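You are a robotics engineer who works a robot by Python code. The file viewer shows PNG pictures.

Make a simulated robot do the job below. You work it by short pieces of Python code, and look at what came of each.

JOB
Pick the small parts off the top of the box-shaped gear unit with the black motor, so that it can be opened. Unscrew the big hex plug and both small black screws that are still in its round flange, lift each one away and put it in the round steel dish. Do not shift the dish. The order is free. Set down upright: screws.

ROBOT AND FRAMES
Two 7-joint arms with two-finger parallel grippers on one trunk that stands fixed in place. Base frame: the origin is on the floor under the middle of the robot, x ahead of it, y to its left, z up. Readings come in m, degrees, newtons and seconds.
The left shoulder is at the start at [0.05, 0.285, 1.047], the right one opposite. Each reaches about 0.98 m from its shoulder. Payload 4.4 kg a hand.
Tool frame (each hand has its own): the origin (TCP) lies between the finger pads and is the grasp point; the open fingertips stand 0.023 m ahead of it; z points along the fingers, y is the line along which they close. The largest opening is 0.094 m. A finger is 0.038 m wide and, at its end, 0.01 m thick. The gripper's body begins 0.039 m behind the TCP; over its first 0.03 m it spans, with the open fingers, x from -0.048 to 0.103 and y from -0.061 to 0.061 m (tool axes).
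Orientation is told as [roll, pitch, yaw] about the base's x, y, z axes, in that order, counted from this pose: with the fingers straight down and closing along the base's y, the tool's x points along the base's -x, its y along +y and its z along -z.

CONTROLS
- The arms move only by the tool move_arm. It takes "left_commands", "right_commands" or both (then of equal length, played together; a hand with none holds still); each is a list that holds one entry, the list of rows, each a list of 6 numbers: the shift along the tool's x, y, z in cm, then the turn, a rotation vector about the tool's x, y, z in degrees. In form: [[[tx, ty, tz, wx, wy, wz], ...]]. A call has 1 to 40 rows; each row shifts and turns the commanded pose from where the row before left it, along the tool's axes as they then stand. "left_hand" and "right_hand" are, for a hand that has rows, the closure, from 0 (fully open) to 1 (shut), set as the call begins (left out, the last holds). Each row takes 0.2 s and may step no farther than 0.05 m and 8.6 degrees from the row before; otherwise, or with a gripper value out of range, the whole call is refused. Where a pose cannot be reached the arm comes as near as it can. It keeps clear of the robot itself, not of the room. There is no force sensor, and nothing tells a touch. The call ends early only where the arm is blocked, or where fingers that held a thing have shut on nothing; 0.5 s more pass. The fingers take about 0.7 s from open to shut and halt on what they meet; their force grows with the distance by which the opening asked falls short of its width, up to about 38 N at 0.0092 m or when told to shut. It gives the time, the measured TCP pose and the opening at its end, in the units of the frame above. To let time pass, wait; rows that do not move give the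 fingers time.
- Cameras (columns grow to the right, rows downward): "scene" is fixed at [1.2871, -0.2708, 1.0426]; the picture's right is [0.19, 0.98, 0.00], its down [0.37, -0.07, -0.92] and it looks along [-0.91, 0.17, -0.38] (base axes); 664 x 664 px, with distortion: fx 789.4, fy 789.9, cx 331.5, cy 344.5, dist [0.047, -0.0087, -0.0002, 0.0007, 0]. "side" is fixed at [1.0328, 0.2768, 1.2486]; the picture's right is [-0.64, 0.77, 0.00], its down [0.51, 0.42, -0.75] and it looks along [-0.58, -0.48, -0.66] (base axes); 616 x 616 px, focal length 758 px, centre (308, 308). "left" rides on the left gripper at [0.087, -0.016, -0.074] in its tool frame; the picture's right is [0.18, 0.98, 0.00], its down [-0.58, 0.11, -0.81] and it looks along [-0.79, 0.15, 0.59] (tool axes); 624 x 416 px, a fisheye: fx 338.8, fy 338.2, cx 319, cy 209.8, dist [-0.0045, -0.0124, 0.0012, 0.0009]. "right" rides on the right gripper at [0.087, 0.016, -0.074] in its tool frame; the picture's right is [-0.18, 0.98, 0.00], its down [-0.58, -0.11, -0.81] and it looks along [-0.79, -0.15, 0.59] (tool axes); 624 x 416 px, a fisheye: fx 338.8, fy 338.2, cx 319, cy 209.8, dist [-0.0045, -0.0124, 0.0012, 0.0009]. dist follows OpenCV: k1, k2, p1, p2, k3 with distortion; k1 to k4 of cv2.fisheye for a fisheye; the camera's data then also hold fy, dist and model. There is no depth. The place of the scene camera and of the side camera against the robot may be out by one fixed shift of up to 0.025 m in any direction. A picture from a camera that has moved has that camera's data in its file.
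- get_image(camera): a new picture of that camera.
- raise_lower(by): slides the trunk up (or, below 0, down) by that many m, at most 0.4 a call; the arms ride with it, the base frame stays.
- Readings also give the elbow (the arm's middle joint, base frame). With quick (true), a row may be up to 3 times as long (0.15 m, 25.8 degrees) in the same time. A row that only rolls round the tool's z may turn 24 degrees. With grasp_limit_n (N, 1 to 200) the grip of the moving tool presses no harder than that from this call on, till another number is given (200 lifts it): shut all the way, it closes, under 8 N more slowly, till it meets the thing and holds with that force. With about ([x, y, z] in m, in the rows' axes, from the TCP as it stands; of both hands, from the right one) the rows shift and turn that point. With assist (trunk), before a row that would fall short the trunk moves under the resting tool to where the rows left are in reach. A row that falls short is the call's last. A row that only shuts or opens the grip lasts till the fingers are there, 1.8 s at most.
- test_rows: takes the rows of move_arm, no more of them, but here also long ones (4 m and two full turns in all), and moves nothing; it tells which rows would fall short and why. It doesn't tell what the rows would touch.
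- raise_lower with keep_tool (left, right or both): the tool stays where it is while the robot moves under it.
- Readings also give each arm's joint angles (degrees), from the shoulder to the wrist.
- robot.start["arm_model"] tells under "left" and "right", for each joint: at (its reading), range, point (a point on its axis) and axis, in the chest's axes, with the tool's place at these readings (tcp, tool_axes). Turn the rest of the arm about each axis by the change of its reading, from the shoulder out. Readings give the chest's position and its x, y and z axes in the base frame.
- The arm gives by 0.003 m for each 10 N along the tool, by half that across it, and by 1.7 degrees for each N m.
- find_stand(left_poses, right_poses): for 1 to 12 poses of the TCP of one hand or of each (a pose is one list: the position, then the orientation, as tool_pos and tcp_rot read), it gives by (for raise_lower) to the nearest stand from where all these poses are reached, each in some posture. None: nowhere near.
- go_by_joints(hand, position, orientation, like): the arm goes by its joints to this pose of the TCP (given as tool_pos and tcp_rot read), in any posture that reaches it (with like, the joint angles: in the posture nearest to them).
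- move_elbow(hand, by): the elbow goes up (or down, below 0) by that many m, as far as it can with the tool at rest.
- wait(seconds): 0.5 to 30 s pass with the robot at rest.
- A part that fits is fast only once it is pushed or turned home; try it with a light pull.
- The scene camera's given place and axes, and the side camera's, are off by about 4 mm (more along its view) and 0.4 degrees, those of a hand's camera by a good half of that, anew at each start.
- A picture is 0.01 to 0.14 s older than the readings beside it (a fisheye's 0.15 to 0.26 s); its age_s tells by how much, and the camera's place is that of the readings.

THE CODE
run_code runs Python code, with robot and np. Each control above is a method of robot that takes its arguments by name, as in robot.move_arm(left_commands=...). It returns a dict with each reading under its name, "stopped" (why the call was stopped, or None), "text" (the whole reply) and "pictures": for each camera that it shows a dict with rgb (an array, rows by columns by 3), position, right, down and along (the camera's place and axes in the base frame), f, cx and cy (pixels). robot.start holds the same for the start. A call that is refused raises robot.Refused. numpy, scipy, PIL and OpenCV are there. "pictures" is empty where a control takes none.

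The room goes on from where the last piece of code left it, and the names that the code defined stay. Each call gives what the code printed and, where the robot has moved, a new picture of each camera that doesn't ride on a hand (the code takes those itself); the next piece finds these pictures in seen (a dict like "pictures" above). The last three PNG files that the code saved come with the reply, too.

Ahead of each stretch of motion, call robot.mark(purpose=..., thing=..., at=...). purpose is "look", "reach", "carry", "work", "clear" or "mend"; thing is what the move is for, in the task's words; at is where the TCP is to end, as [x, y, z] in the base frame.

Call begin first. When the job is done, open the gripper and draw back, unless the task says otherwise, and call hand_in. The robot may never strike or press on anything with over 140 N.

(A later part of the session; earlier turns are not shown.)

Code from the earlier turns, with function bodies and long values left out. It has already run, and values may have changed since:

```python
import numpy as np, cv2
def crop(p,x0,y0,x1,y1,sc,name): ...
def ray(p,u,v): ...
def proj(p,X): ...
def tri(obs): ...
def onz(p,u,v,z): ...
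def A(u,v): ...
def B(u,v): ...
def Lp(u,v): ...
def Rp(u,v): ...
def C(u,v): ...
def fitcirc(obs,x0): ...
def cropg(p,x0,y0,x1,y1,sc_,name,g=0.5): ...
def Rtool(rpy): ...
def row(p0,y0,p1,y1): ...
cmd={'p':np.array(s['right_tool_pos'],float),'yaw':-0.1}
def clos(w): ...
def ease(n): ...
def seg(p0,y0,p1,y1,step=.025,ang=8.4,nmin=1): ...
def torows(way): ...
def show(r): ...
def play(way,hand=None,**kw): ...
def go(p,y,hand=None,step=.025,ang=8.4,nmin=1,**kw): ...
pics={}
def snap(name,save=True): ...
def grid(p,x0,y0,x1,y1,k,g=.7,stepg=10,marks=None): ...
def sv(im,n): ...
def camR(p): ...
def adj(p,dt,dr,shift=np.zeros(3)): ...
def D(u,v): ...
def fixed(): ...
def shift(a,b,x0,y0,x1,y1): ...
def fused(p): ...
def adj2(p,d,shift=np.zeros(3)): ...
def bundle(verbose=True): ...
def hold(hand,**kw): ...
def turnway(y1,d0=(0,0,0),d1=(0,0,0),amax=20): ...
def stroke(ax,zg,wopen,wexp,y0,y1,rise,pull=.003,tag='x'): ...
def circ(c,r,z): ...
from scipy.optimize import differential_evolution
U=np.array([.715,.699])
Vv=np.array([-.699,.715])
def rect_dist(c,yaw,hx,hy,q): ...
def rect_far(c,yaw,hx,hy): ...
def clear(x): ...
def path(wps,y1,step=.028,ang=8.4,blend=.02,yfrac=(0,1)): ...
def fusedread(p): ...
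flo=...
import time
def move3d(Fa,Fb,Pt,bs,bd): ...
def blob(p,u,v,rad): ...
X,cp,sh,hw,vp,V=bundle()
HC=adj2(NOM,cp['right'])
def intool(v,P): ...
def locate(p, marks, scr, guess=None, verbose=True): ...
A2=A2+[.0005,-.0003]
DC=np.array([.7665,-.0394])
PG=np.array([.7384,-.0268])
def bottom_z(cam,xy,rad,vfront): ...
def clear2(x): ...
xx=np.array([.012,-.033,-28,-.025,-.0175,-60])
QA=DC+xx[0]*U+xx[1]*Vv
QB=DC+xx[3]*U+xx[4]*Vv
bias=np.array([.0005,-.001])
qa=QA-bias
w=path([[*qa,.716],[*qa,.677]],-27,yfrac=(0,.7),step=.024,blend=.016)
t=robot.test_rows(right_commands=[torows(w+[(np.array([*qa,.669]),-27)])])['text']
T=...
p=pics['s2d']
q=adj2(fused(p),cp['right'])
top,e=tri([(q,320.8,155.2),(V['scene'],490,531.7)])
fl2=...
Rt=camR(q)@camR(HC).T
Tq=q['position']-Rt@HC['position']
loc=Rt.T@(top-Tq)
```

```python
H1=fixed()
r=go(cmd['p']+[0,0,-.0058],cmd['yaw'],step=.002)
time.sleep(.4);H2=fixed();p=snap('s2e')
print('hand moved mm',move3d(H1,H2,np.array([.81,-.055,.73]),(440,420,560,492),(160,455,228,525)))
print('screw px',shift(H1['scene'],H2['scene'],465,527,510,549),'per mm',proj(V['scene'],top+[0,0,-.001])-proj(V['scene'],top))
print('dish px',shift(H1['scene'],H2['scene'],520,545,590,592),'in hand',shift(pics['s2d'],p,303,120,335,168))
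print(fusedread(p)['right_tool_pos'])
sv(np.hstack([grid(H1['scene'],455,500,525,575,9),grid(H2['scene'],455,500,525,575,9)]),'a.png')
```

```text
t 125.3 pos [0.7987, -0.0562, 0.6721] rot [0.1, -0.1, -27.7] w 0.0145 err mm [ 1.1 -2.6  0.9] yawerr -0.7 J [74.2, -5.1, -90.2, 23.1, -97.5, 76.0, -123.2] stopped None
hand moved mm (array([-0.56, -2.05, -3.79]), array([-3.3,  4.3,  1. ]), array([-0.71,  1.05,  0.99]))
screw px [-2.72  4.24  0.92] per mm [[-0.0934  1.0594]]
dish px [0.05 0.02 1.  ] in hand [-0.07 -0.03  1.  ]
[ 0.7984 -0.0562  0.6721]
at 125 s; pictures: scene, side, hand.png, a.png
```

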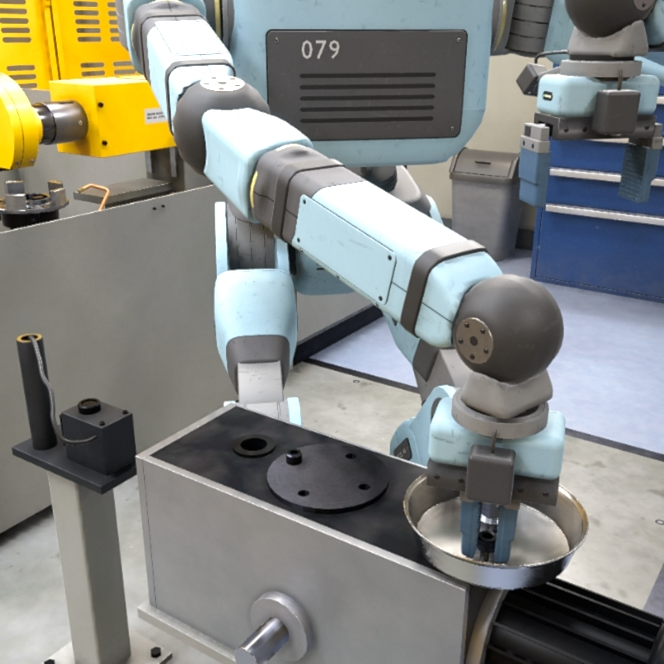

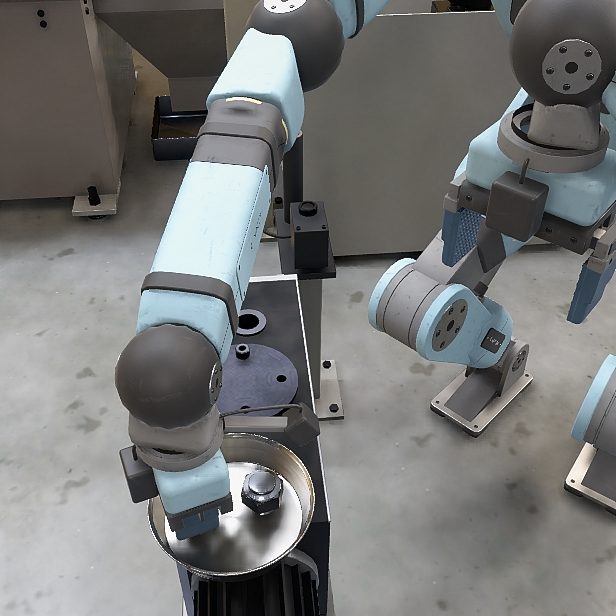

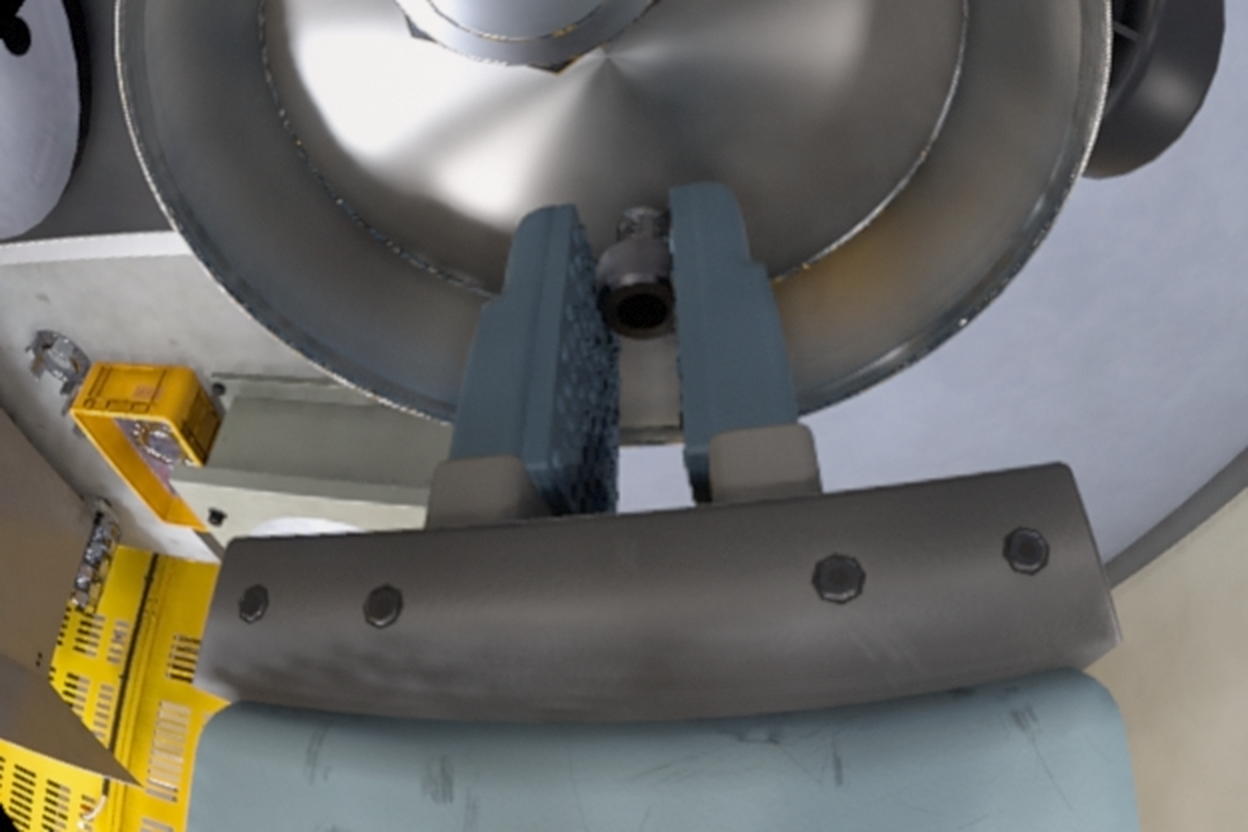

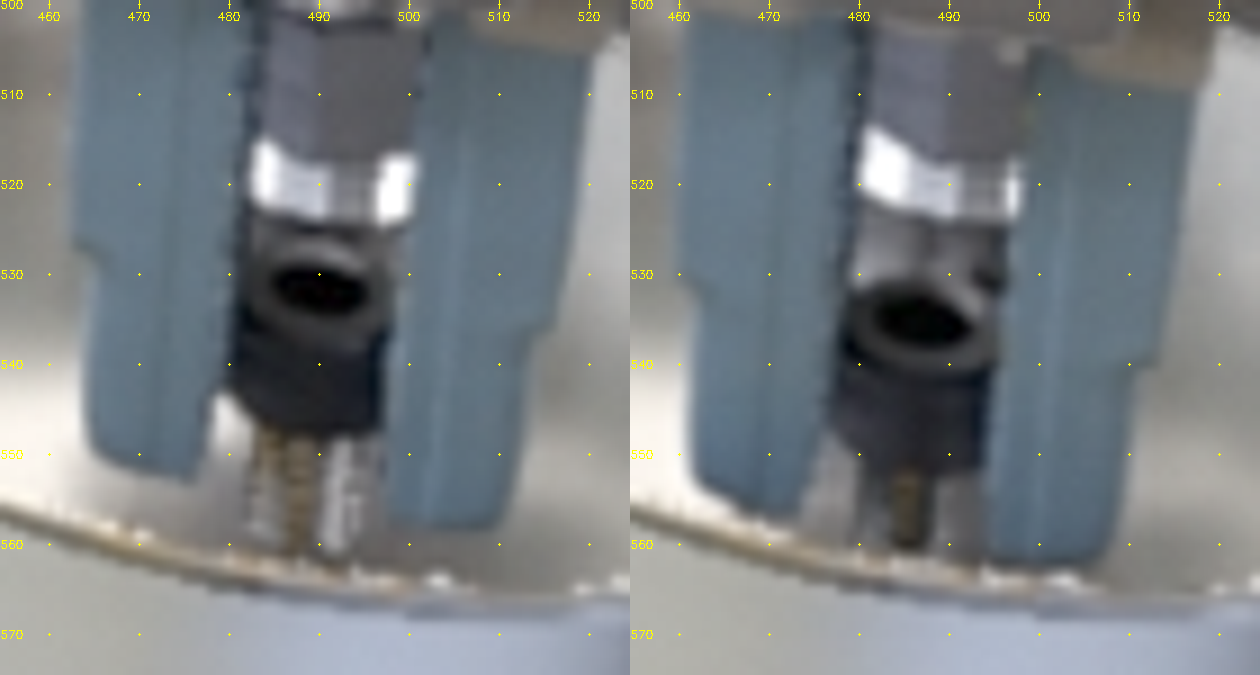

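```python
robot.mark(purpose='clear',thing='small black screw nearer the dish',at=[*qa,.705])
r=hold(clos(.0255))
time.sleep(.3);H3=fixed();p=snap('s2f')
print('hand moved mm',move3d(H2,H3,np.array([.81,-.055,.73]),(440,420,560,480),(160,455,228,505)))
print('screw px',shift(H2['scene'],H3['scene'],480,530,494,552))
sv(np.hstack([grid(H2['scene'],455,500,525,575,9),grid(H3['scene'],455,500,525,575,9)]),'a.png')
```

```text
t 126.1 pos [0.7986, -0.0575, 0.6714] rot [0.0, -0.1, -27.7] w 0.0254 err mm [ 1.  -3.9  0.2] yawerr -0.7 J [74.1, -5.2, -90.2, 22.9, -97.5, 75.9, -123.2] stopped None
hand moved mm (array([-0.  ,  0.22, -1.14]), array([0.14, 1.28, 1.  ]), array([0.34, 1.01, 1.  ]))
screw px [ 0.47 -0.44  0.78]
at 126 s; pictures: scene, side, hand.png, a.png
```

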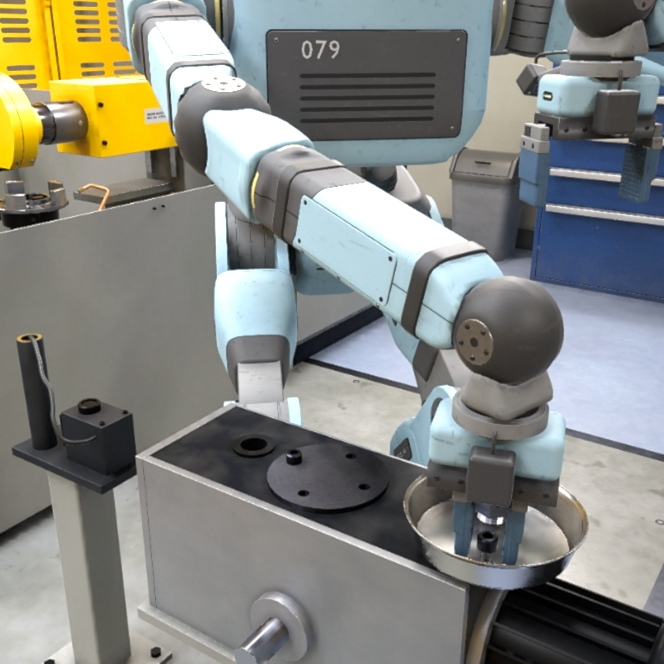

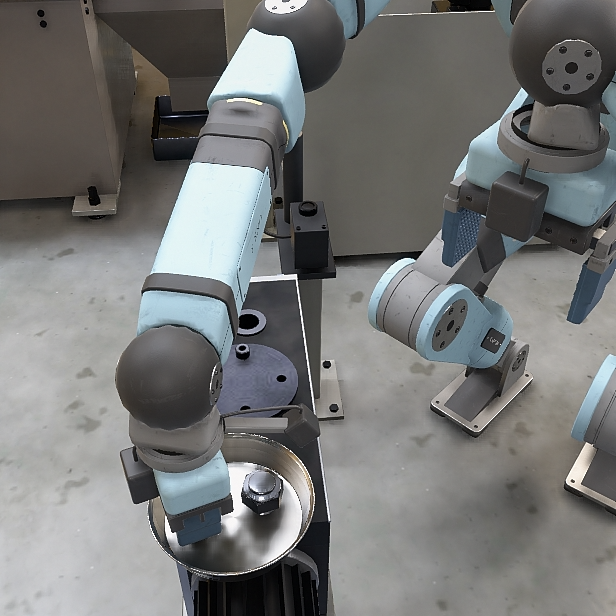

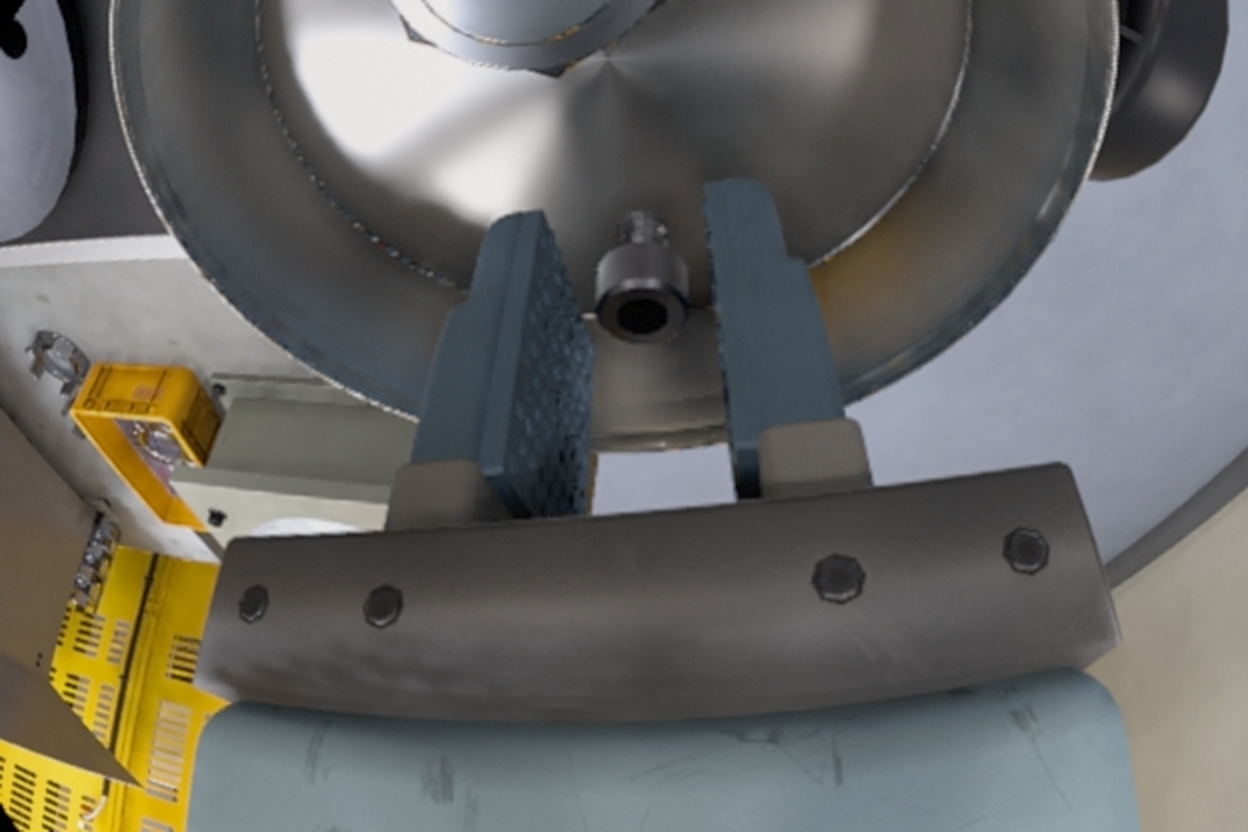

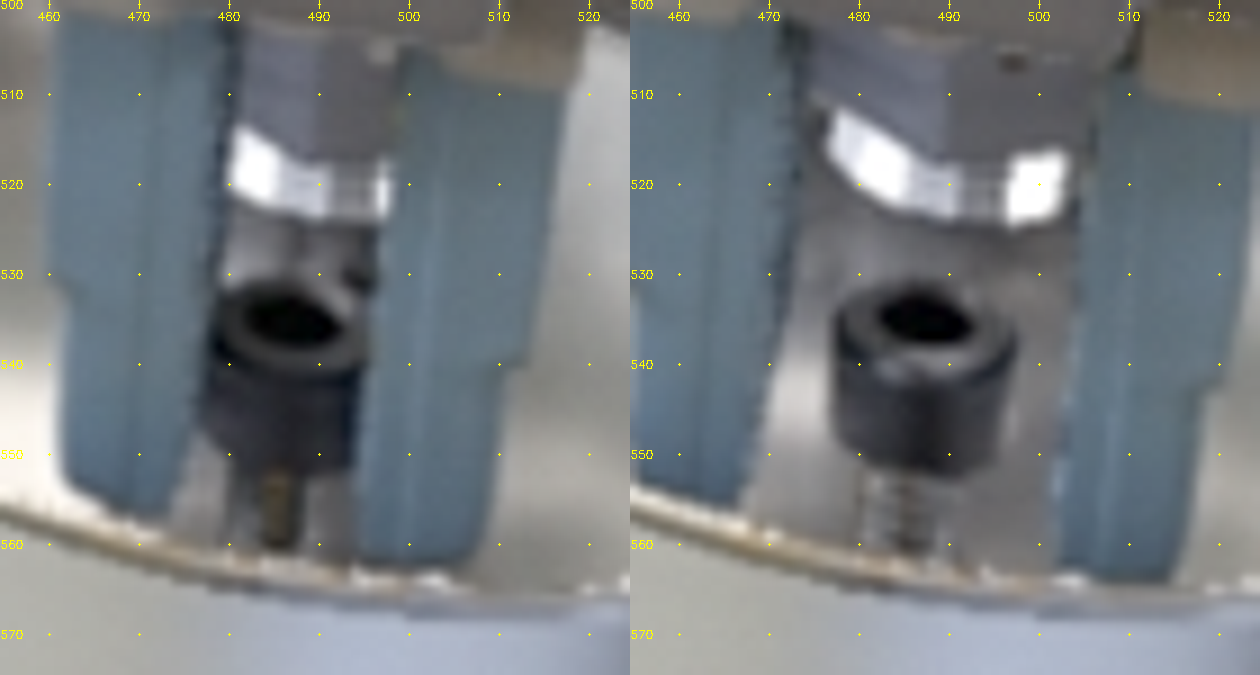

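```python
r=go([*qa,.705],cmd['yaw'],step=.009)
A1=X['s1top'][:2]+(A2-X['s2top'][:2]);print(A1)
robot.mark(purpose='reach',thing='small black screw farther from the dish',at=[*A1,.650])
w=path([[*A1,.707],[*A1,.666]],-300,blend=.035);print(len(w))
t=robot.test_rows(right_commands=[torows(w)])['text'];print(t)
if 'every row' in t:
    r=play(w,hand=clos(.030))
time.sleep(.4);J0=fixed();p=snap('s1h')
q=adj2(fused(p),cp['right'])
sv(grid(p,230,60,420,220,6,marks=proj(q,X['s1top'])),'a.png')
```

```text
t 127.7 pos [0.7977, -0.0573, 0.7059] rot [0.0, -0.1, -27.7] w 0.0254 err mm [ 0.1 -3.7  0.9] yawerr -0.7 J [76.5, -1.7, -90.1, 30.4, -97.3, 78.5, -119.5] stopped None
[ 0.6013 -0.1817]
35
every row is in reach
t 135.2 pos [0.5993, -0.1822, 0.6671] rot [0.1, 0.0, 59.5] w 0.0305 err mm [-2.  -0.5  1.1] yawerr -0.5 J [49.7, 30.7, -63.1, 91.4, -123.6, 93.7, 171.9] stopped None
at 135 s; pictures: scene, side, hand.png, a.png
```

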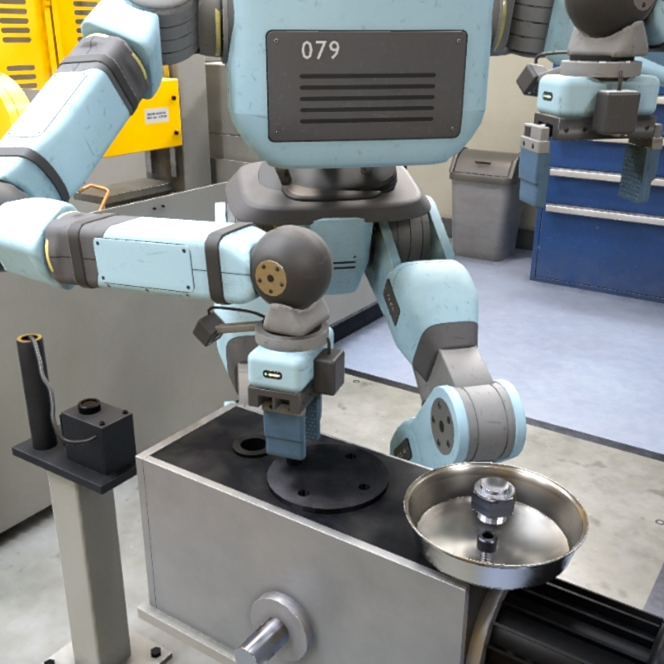

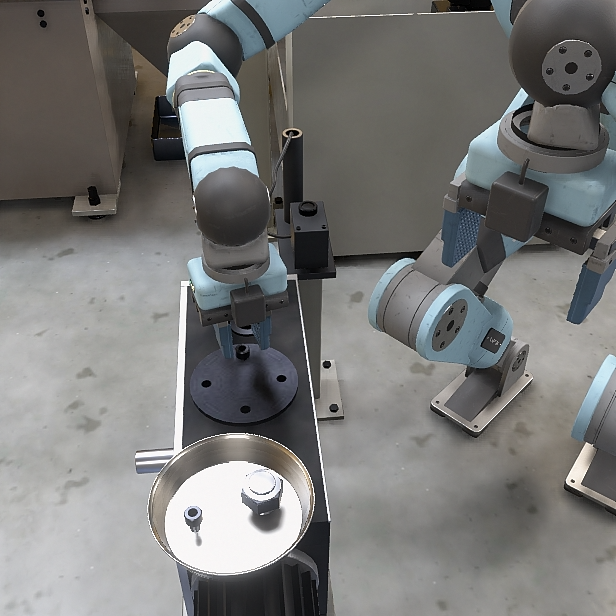

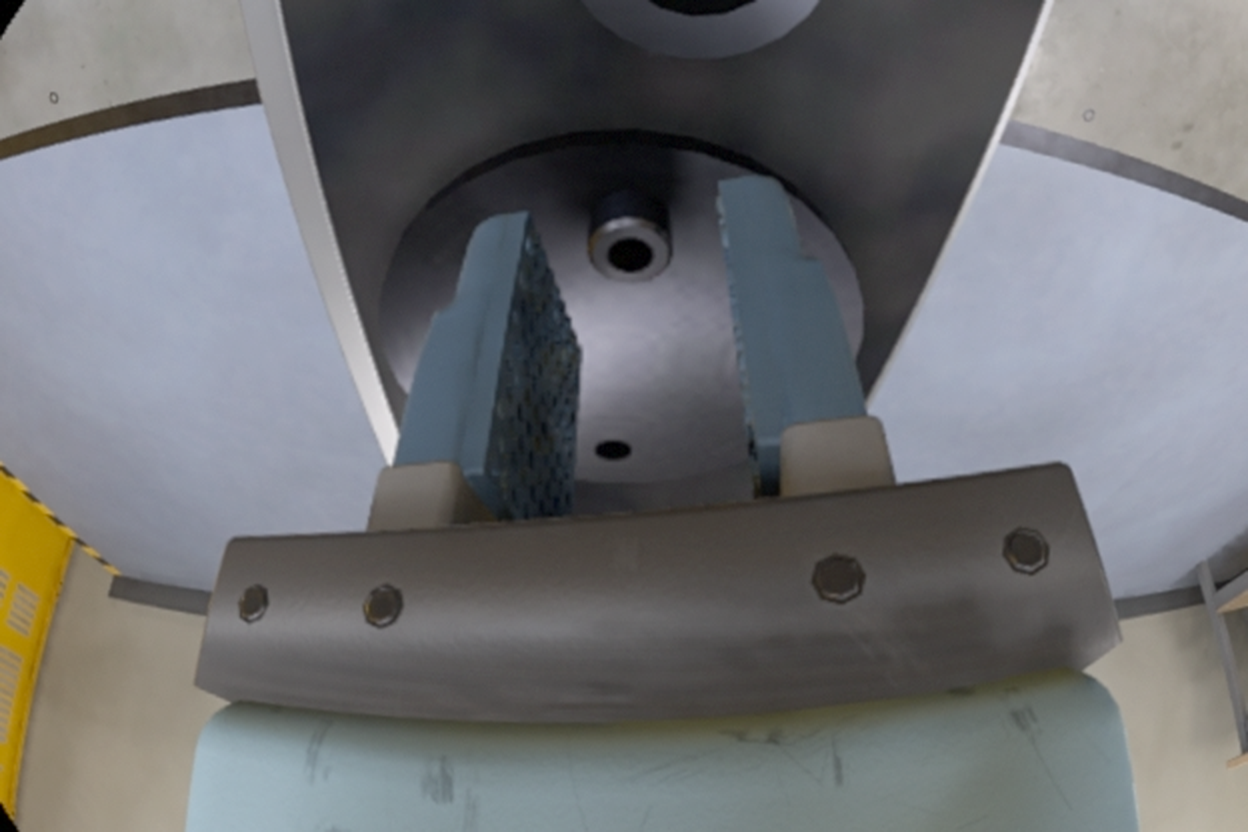

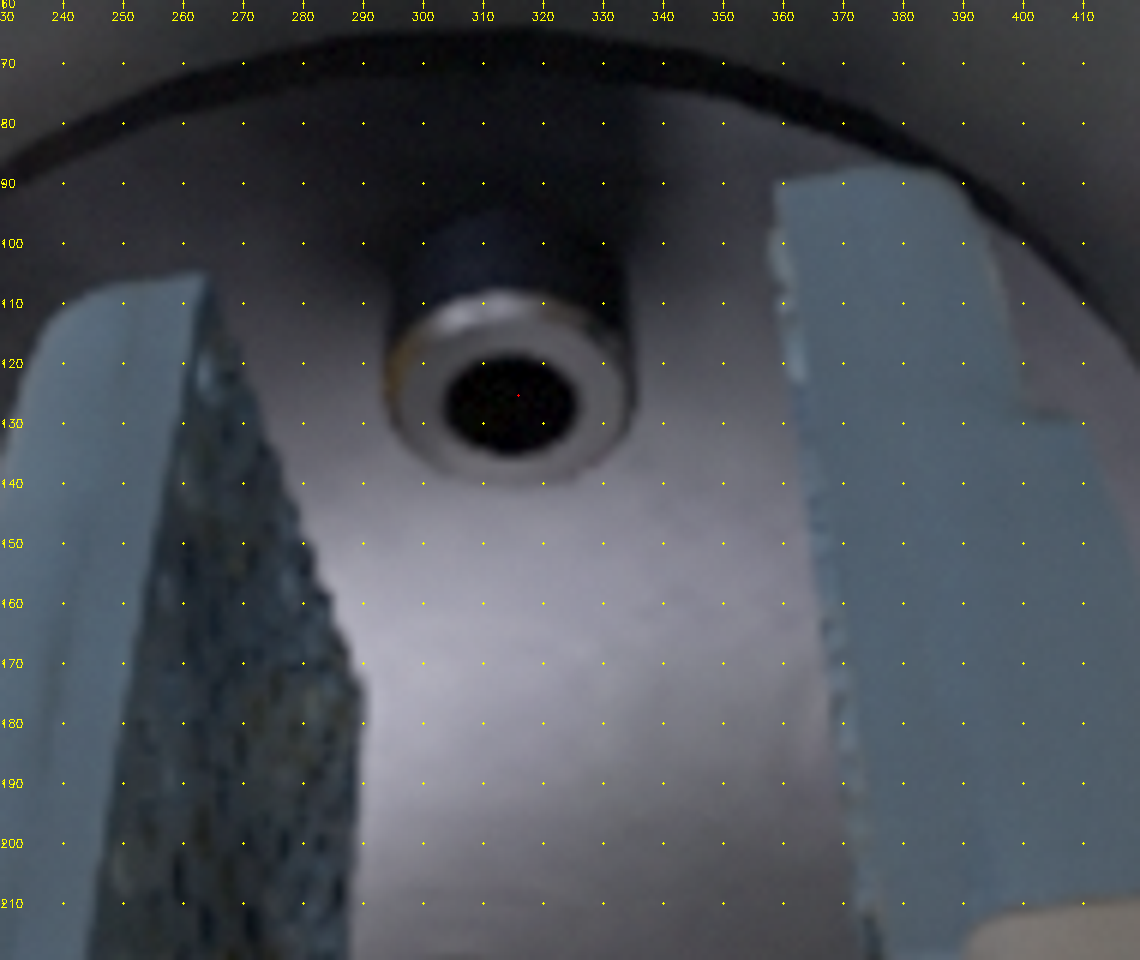

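```python
p=pics['s1h'];T=fusedread(p)['right_tool_pos'];print(T)
b=blob(p,314.5,127,9.5);loc=onz(HC,b[0],b[1],T[2]-.6361);print(b,loc)
off=Rtool([0,0,cmd['yaw']])@np.array([loc[0],loc[1],0]);print(off)
assert np.linalg.norm(off)<.005
A1=(cmd['p']+off*.8)[:2];print(A1)
robot.mark(purpose='reach',thing='small black screw farther from the dish',at=[*A1,.650])
r=go([*A1,.6502],-296,step=.008)
r=hold(1.0)
time.sleep(.3);K0=fixed();p=snap('s1g')
sv(np.hstack([grid(pics['s2g'],260,80,380,200,5),grid(p,260,80,380,200,5)]),'a.png')
```

```text
[ 0.6001 -0.1818  0.6665]
(314.69, 127.12, array([17.4, 22.7])) [-0.0008 -0.0022  0.0304]
[ 0.0023 -0.0004  0.    ]
[ 0.6032 -0.1821]
t 135.9 pos [0.6025, -0.181, 0.651] rot [0.2, 0.1, 63.2] w 0.0305 err mm [-0.7  1.1  0.8] yawerr -0.8 J [49.4, 30.3, -64.3, 89.7, -124.0, 91.9, 167.6] stopped None
t 136.6 pos [0.6021, -0.1808, 0.651] rot [0.2, 0.1, 63.2] w 0.0148 err mm [-1.1  1.3  0.8] yawerr -0.8 J [49.4, 30.3, -64.3, 89.8, -124.0, 92.0, 167.6] stopped None
at 137 s; pictures: scene, side, hand.png, a.png
```

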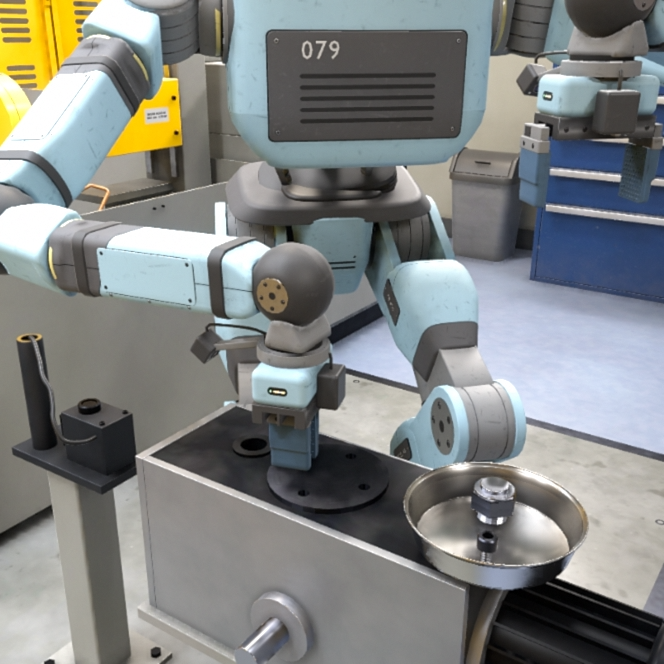

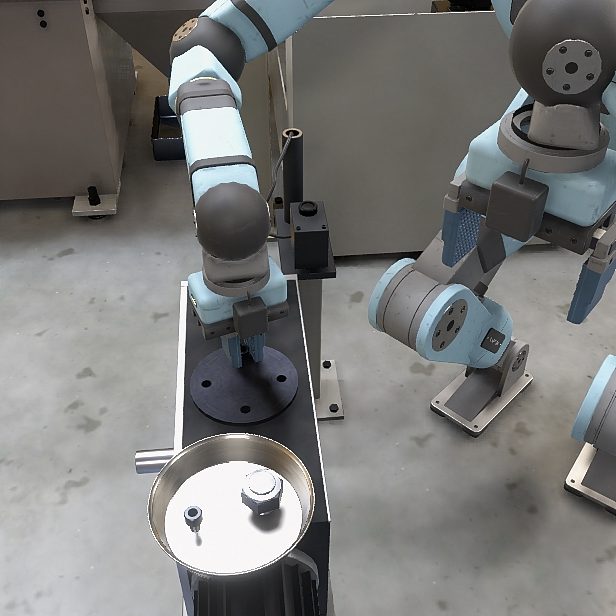

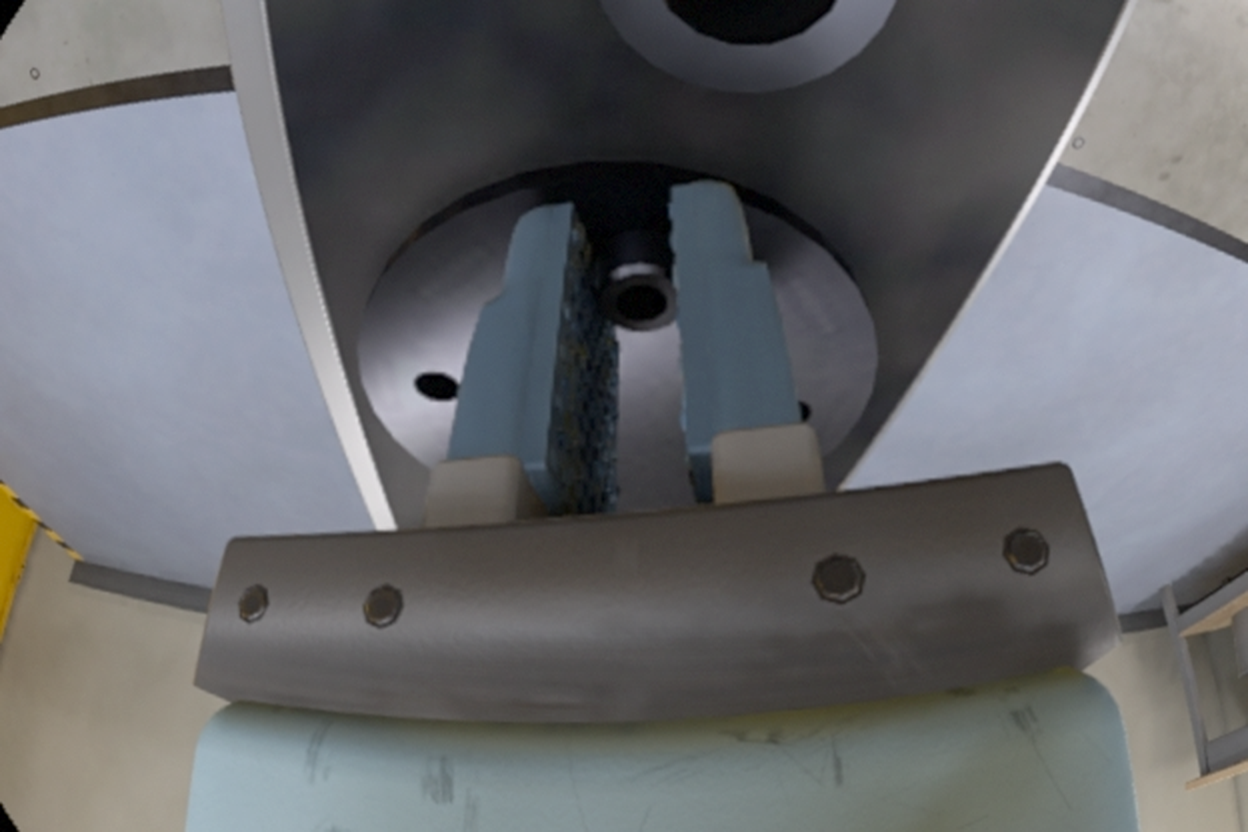

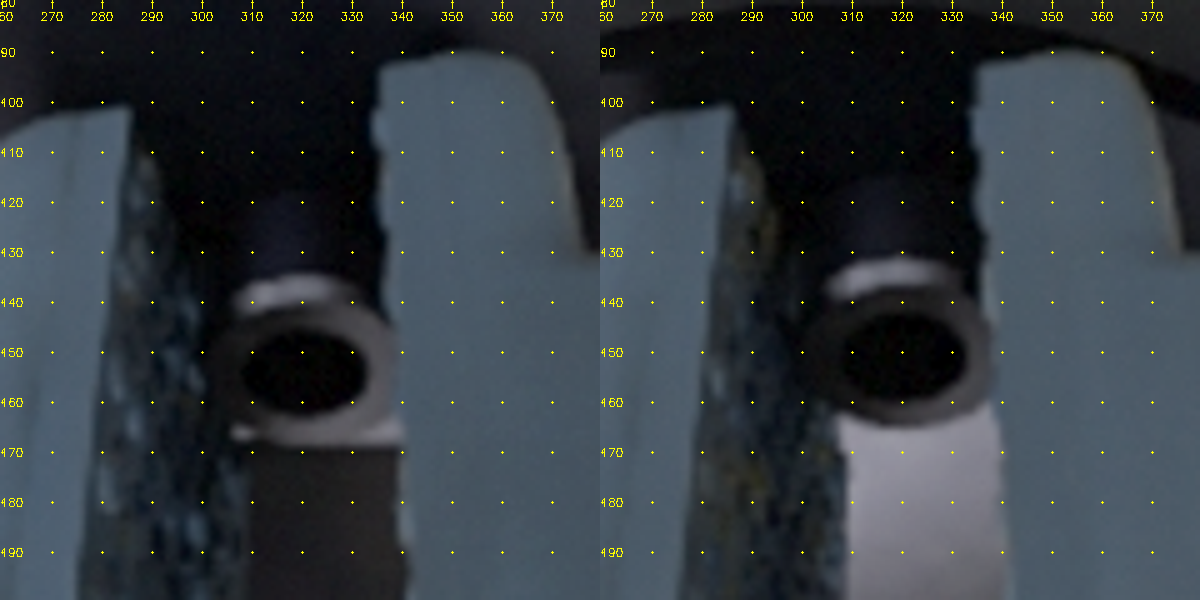

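```python
robot.mark(purpose='work',thing='small black screw farther from the dish',at=[*A1,.654])
A1n=A1+[-.0007,-.0009]
w=turnway(34,d0=(*(A1n-A1),.0008),d1=(0,0,.0006));w.append((w[-1][0]+[0,0,.003],34));A1=A1n
r=play(w)
time.sleep(.2);Fp=fixed();p=snap('s1a');T=fusedread(p)['right_tool_pos'];print(T-cmd['p'])
mk=proj(V['side'],[X['s1top']+[0,0,z] for z in(0,.0044)])
zg=.6502
def loop1(n):
    global zg,Fp
    for i in range(n):
        zg+=.00133
        robot.mark(purpose='work',thing='small black screw farther from the dish',at=[*A1,zg+.004])
        r=stroke(A1,zg,.026,.0146,-296,34,.0014,tag='s1r')
        time.sleep(.2);Fn=fixed();p=snap('s1rb')
        d=move3d(Fp,Fn,np.array([*A1,.71]),(243,352,335,410),(186,272,280,330));e=fusedread(p)['right_tool_pos']-cmd['p'];print('hand moved',d,'err',e)
        sv(np.hstack([grid(pics['s1ra'],260,80,380,200,5),grid(pics['s1rb'],260,80,380,200,5)]),'a.png')
        sv(np.hstack([grid(F,228,333,258,363,14,marks=mk) for F in(K0['side'],Fp['side'],Fn['side'])]),'b.png')
        Fp=Fn
        if r['stopped'] or cmd['yaw']!=34 or not(0.1<d[0][2]<2.4) or e[2]>-.0015: break
if not r['stopped'] and T[2]-cmd['p'][2]<-.0015: loop1(1)
else: sv(np.hstack([grid(F,228,333,258,363,14,marks=mk) for F in(K0['side'],Fp['side'])]),'b.png')
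```

```text
t 140.6 pos [0.6021, -0.1816, 0.6517] rot [0.0, -0.3, 33.5] w 0.0144 err mm [-0.4  1.4 -2.9] yawerr -0.5 J [74.0, 33.6, -99.8, 90.3, -104.2, 71.5, -153.3] stopped None
[-0.0009  0.0012 -0.0028]
t 141.5 pos [0.6003, -0.182, 0.655] rot [0.0, -0.3, 33.0] w 0.0264 err mm [-2.2  1.   0.4] yawerr -1.0 J [74.1, 33.8, -99.6, 90.6, -104.2, 71.7, -152.9] stopped None
t 145.1 pos [0.6013, -0.182, 0.652] rot [0.1, 0.1, 63.1] w 0.0264 err mm [-1.2  1.   0.5] yawerr -0.9 J [49.3, 30.6, -64.2, 90.3, -124.0, 92.0, 168.0] stopped None
t 145.7 pos [0.6018, -0.1823, 0.652] rot [0.0, 0.2, 63.1] w 0.0145 err mm [-0.7  0.7  0.5] yawerr -0.9 J [49.4, 30.6, -64.3, 90.2, -124.1, 92.0, 167.9] stopped None
t 149.8 pos [0.6022, -0.1813, 0.6529] rot [0.1, 0.0, 33.2] w 0.0144 err mm [-0.3  1.7 -3. ] yawerr -0.8 J [74.4, 33.6, -100.2, 90.4, -103.8, 71.7, -153.0] stopped None
hand moved (array([-1.  , -0.29,  0.59]), array([-0.53, -1.06,  1.  ]), array([ 0.42, -0.86,  0.99])) err [-0.0006  0.0011 -0.0031]
at 150 s; pictures: scene, side, hand.png, a.png, b.png
```

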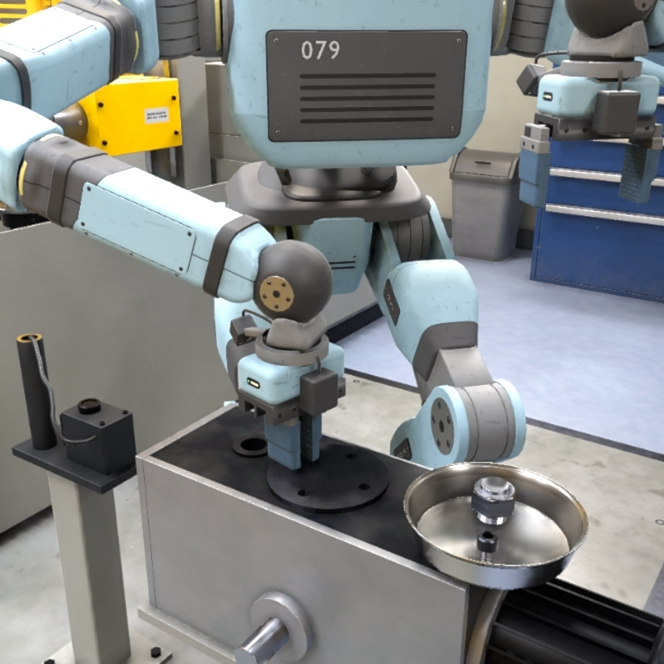

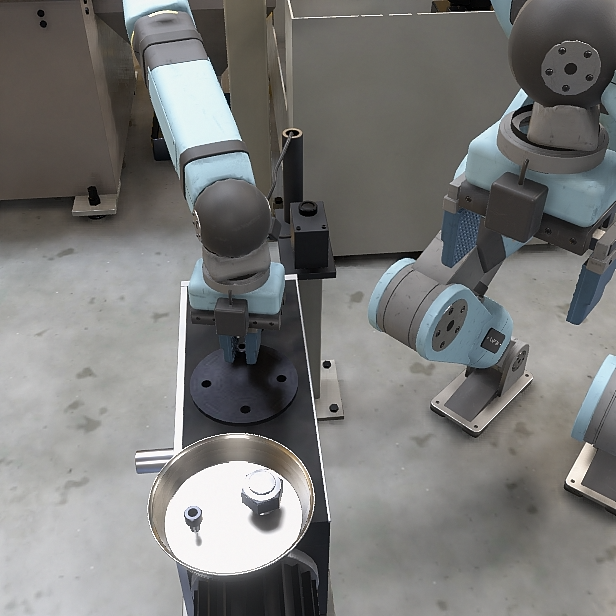

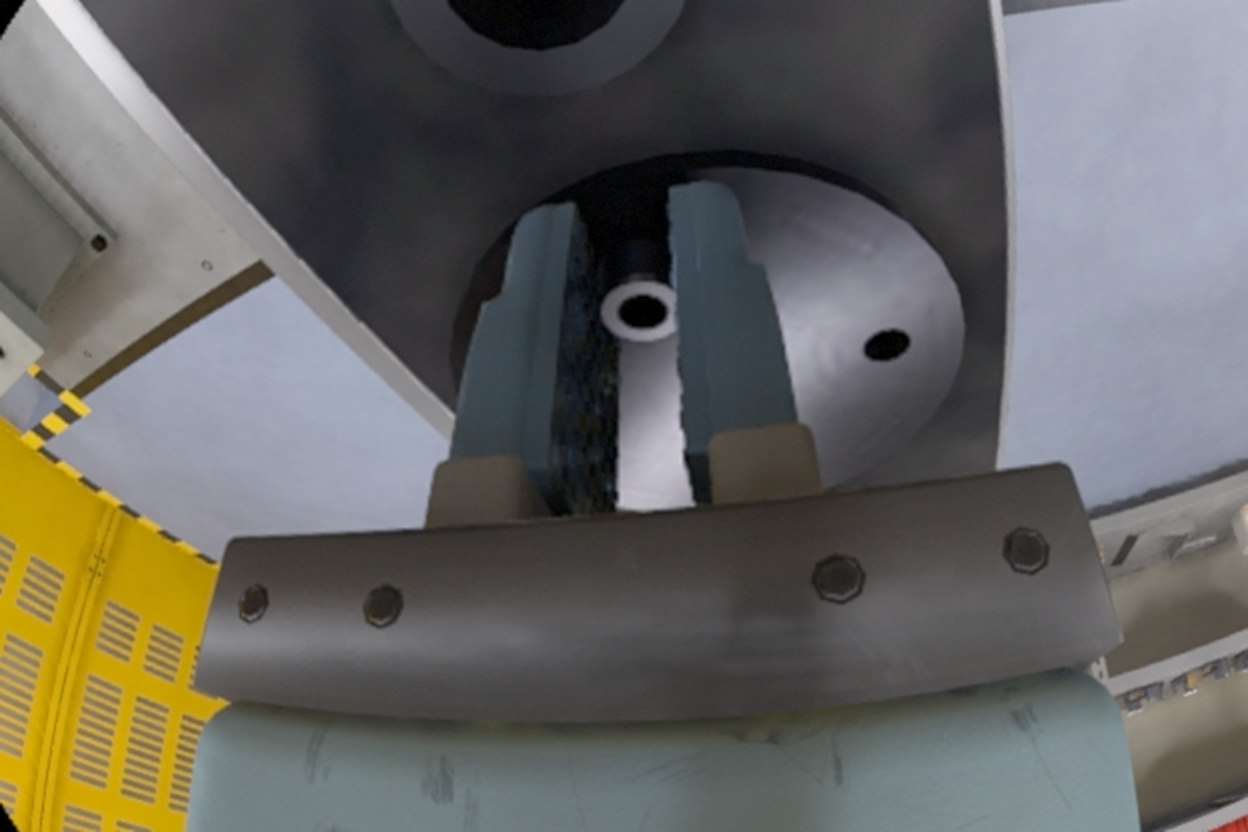

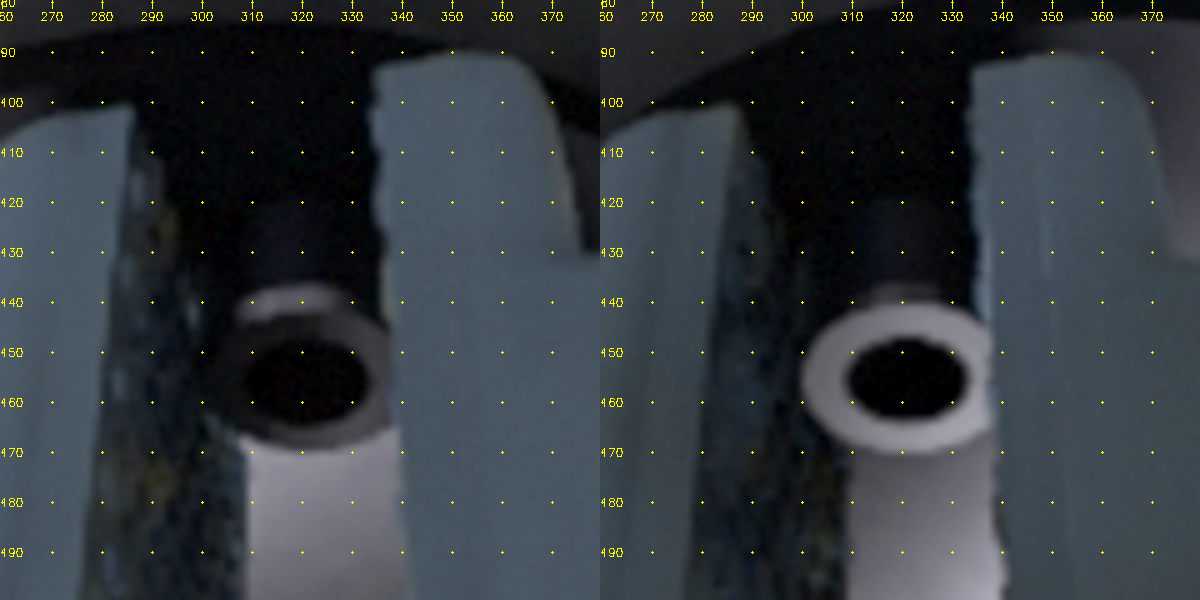

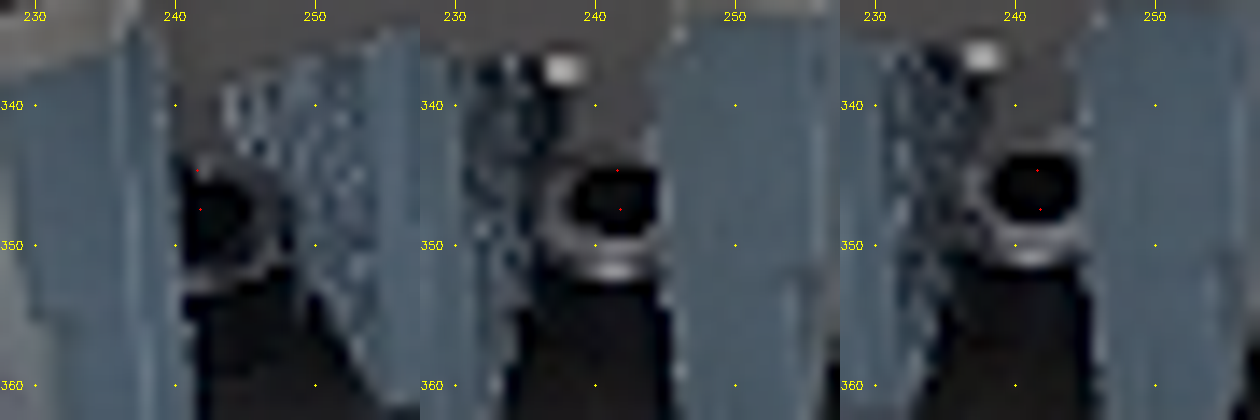

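```python
loop1(3)
```

```text
t 150.5 pos [0.6027, -0.1838, 0.6549] rot [0.1, 0.0, 33.2] w 0.0263 err mm [ 0.2 -0.8 -1. ] yawerr -0.8 J [74.5, 33.7, -100.0, 90.5, -103.6, 71.8, -153.1] stopped None
t 154.1 pos [0.6003, -0.1827, 0.6541] rot [0.0, -0.1, 62.7] w 0.0263 err mm [-2.2  0.3  1.2] yawerr -1.3 J [49.7, 30.7, -64.5, 90.4, -123.6, 91.9, 168.5] stopped None
t 154.6 pos [0.6008, -0.183, 0.6541] rot [0.0, -0.1, 63.2] w 0.0143 err mm [-1.7 -0.   1.2] yawerr -0.8 J [49.8, 30.8, -64.6, 90.3, -123.7, 91.8, 168.1] stopped None
t 158.6 pos [0.6027, -0.1824, 0.6553] rot [0.1, 0.0, 33.1] w 0.0143 err mm [ 0.2  0.6 -2. ] yawerr -0.9 J [74.3, 33.7, -99.8, 90.5, -103.7, 71.8, -153.0] stopped None
hand moved (array([-0.43, -0.03,  1.7 ]), array([-0.16, -1.83,  1.  ]), array([ 0.17, -1.34,  0.99])) err [-0.0001  0.0011 -0.002 ]
t 159.5 pos [0.6013, -0.1825, 0.6586] rot [0.1, 0.0, 33.1] w 0.0266 err mm [-1.2  0.5  1.3] yawerr -0.9 J [74.5, 33.7, -99.7, 90.6, -103.6, 72.0, -153.0] stopped None
t 163.1 pos [0.6021, -0.1826, 0.6542] rot [0.0, -0.1, 62.7] w 0.0266 err mm [-0.4  0.4  0. ] yawerr -1.3 J [50.4, 31.0, -65.5, 90.4, -123.1, 91.3, 169.0] stopped None
t 163.6 pos [0.6022, -0.1826, 0.6542] rot [0.0, -0.2, 63.1] w 0.0147 err mm [-0.3  0.4  0. ] yawerr -0.9 J [50.5, 31.1, -65.6, 90.4, -123.0, 91.2, 168.5] stopped None
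t 167.6 pos [0.6025, -0.1833, 0.6569] rot [0.2, -0.1, 33.0] w 0.0143 err mm [ 0.  -0.3 -1.7] yawerr -1.0 J [74.9, 33.6, -100.7, 90.5, -103.4, 71.3, -152.7] stopped None
hand moved (array([-0.29,  0.17,  0.57]), array([ 0.09, -0.72,  1.  ]), array([ 0.28, -0.41,  0.99])) err [-0.0004  0.0012 -0.0023]
t 168.5 pos [0.6014, -0.1828, 0.6597] rot [0.2, -0.1, 33.0] w 0.0264 err mm [-1.1  0.2  1.1] yawerr -1.0 J [75.1, 33.7, -100.5, 90.6, -103.2, 71.5, -152.7] stopped None
t 172.1 pos [0.6017, -0.1821, 0.6573] rot [0.1, 0.0, 62.6] w 0.0264 err mm [-0.8  0.9  1.8] yawerr -1.4 J [50.9, 31.2, -66.1, 90.6, -122.6, 91.3, 169.4] stopped None
t 172.6 pos [0.6018, -0.1821, 0.6566] rot [0.0, 0.1, 63.0] w 0.0146 err mm [-0.7  0.9  1.1] yawerr -1.0 J [51.0, 31.2, -66.2, 90.5, -122.6, 91.2, 168.9] stopped None
t 176.6 pos [0.6007, -0.1819, 0.6577] rot [-0.1, 0.0, 33.1] w 0.0145 err mm [-1.8  1.1 -2.2] yawerr -0.9 J [75.3, 33.6, -101.0, 90.7, -103.3, 71.4, -152.5] stopped None
hand moved (array([-0.77,  0.11,  0.83]), array([-0.02, -1.12,  1.  ]), array([ 0.52, -0.91,  1.  ])) err [-0.0017  0.0006 -0.0036]
at 177 s; pictures: scene, side, hand.png, a.png, b.png
```

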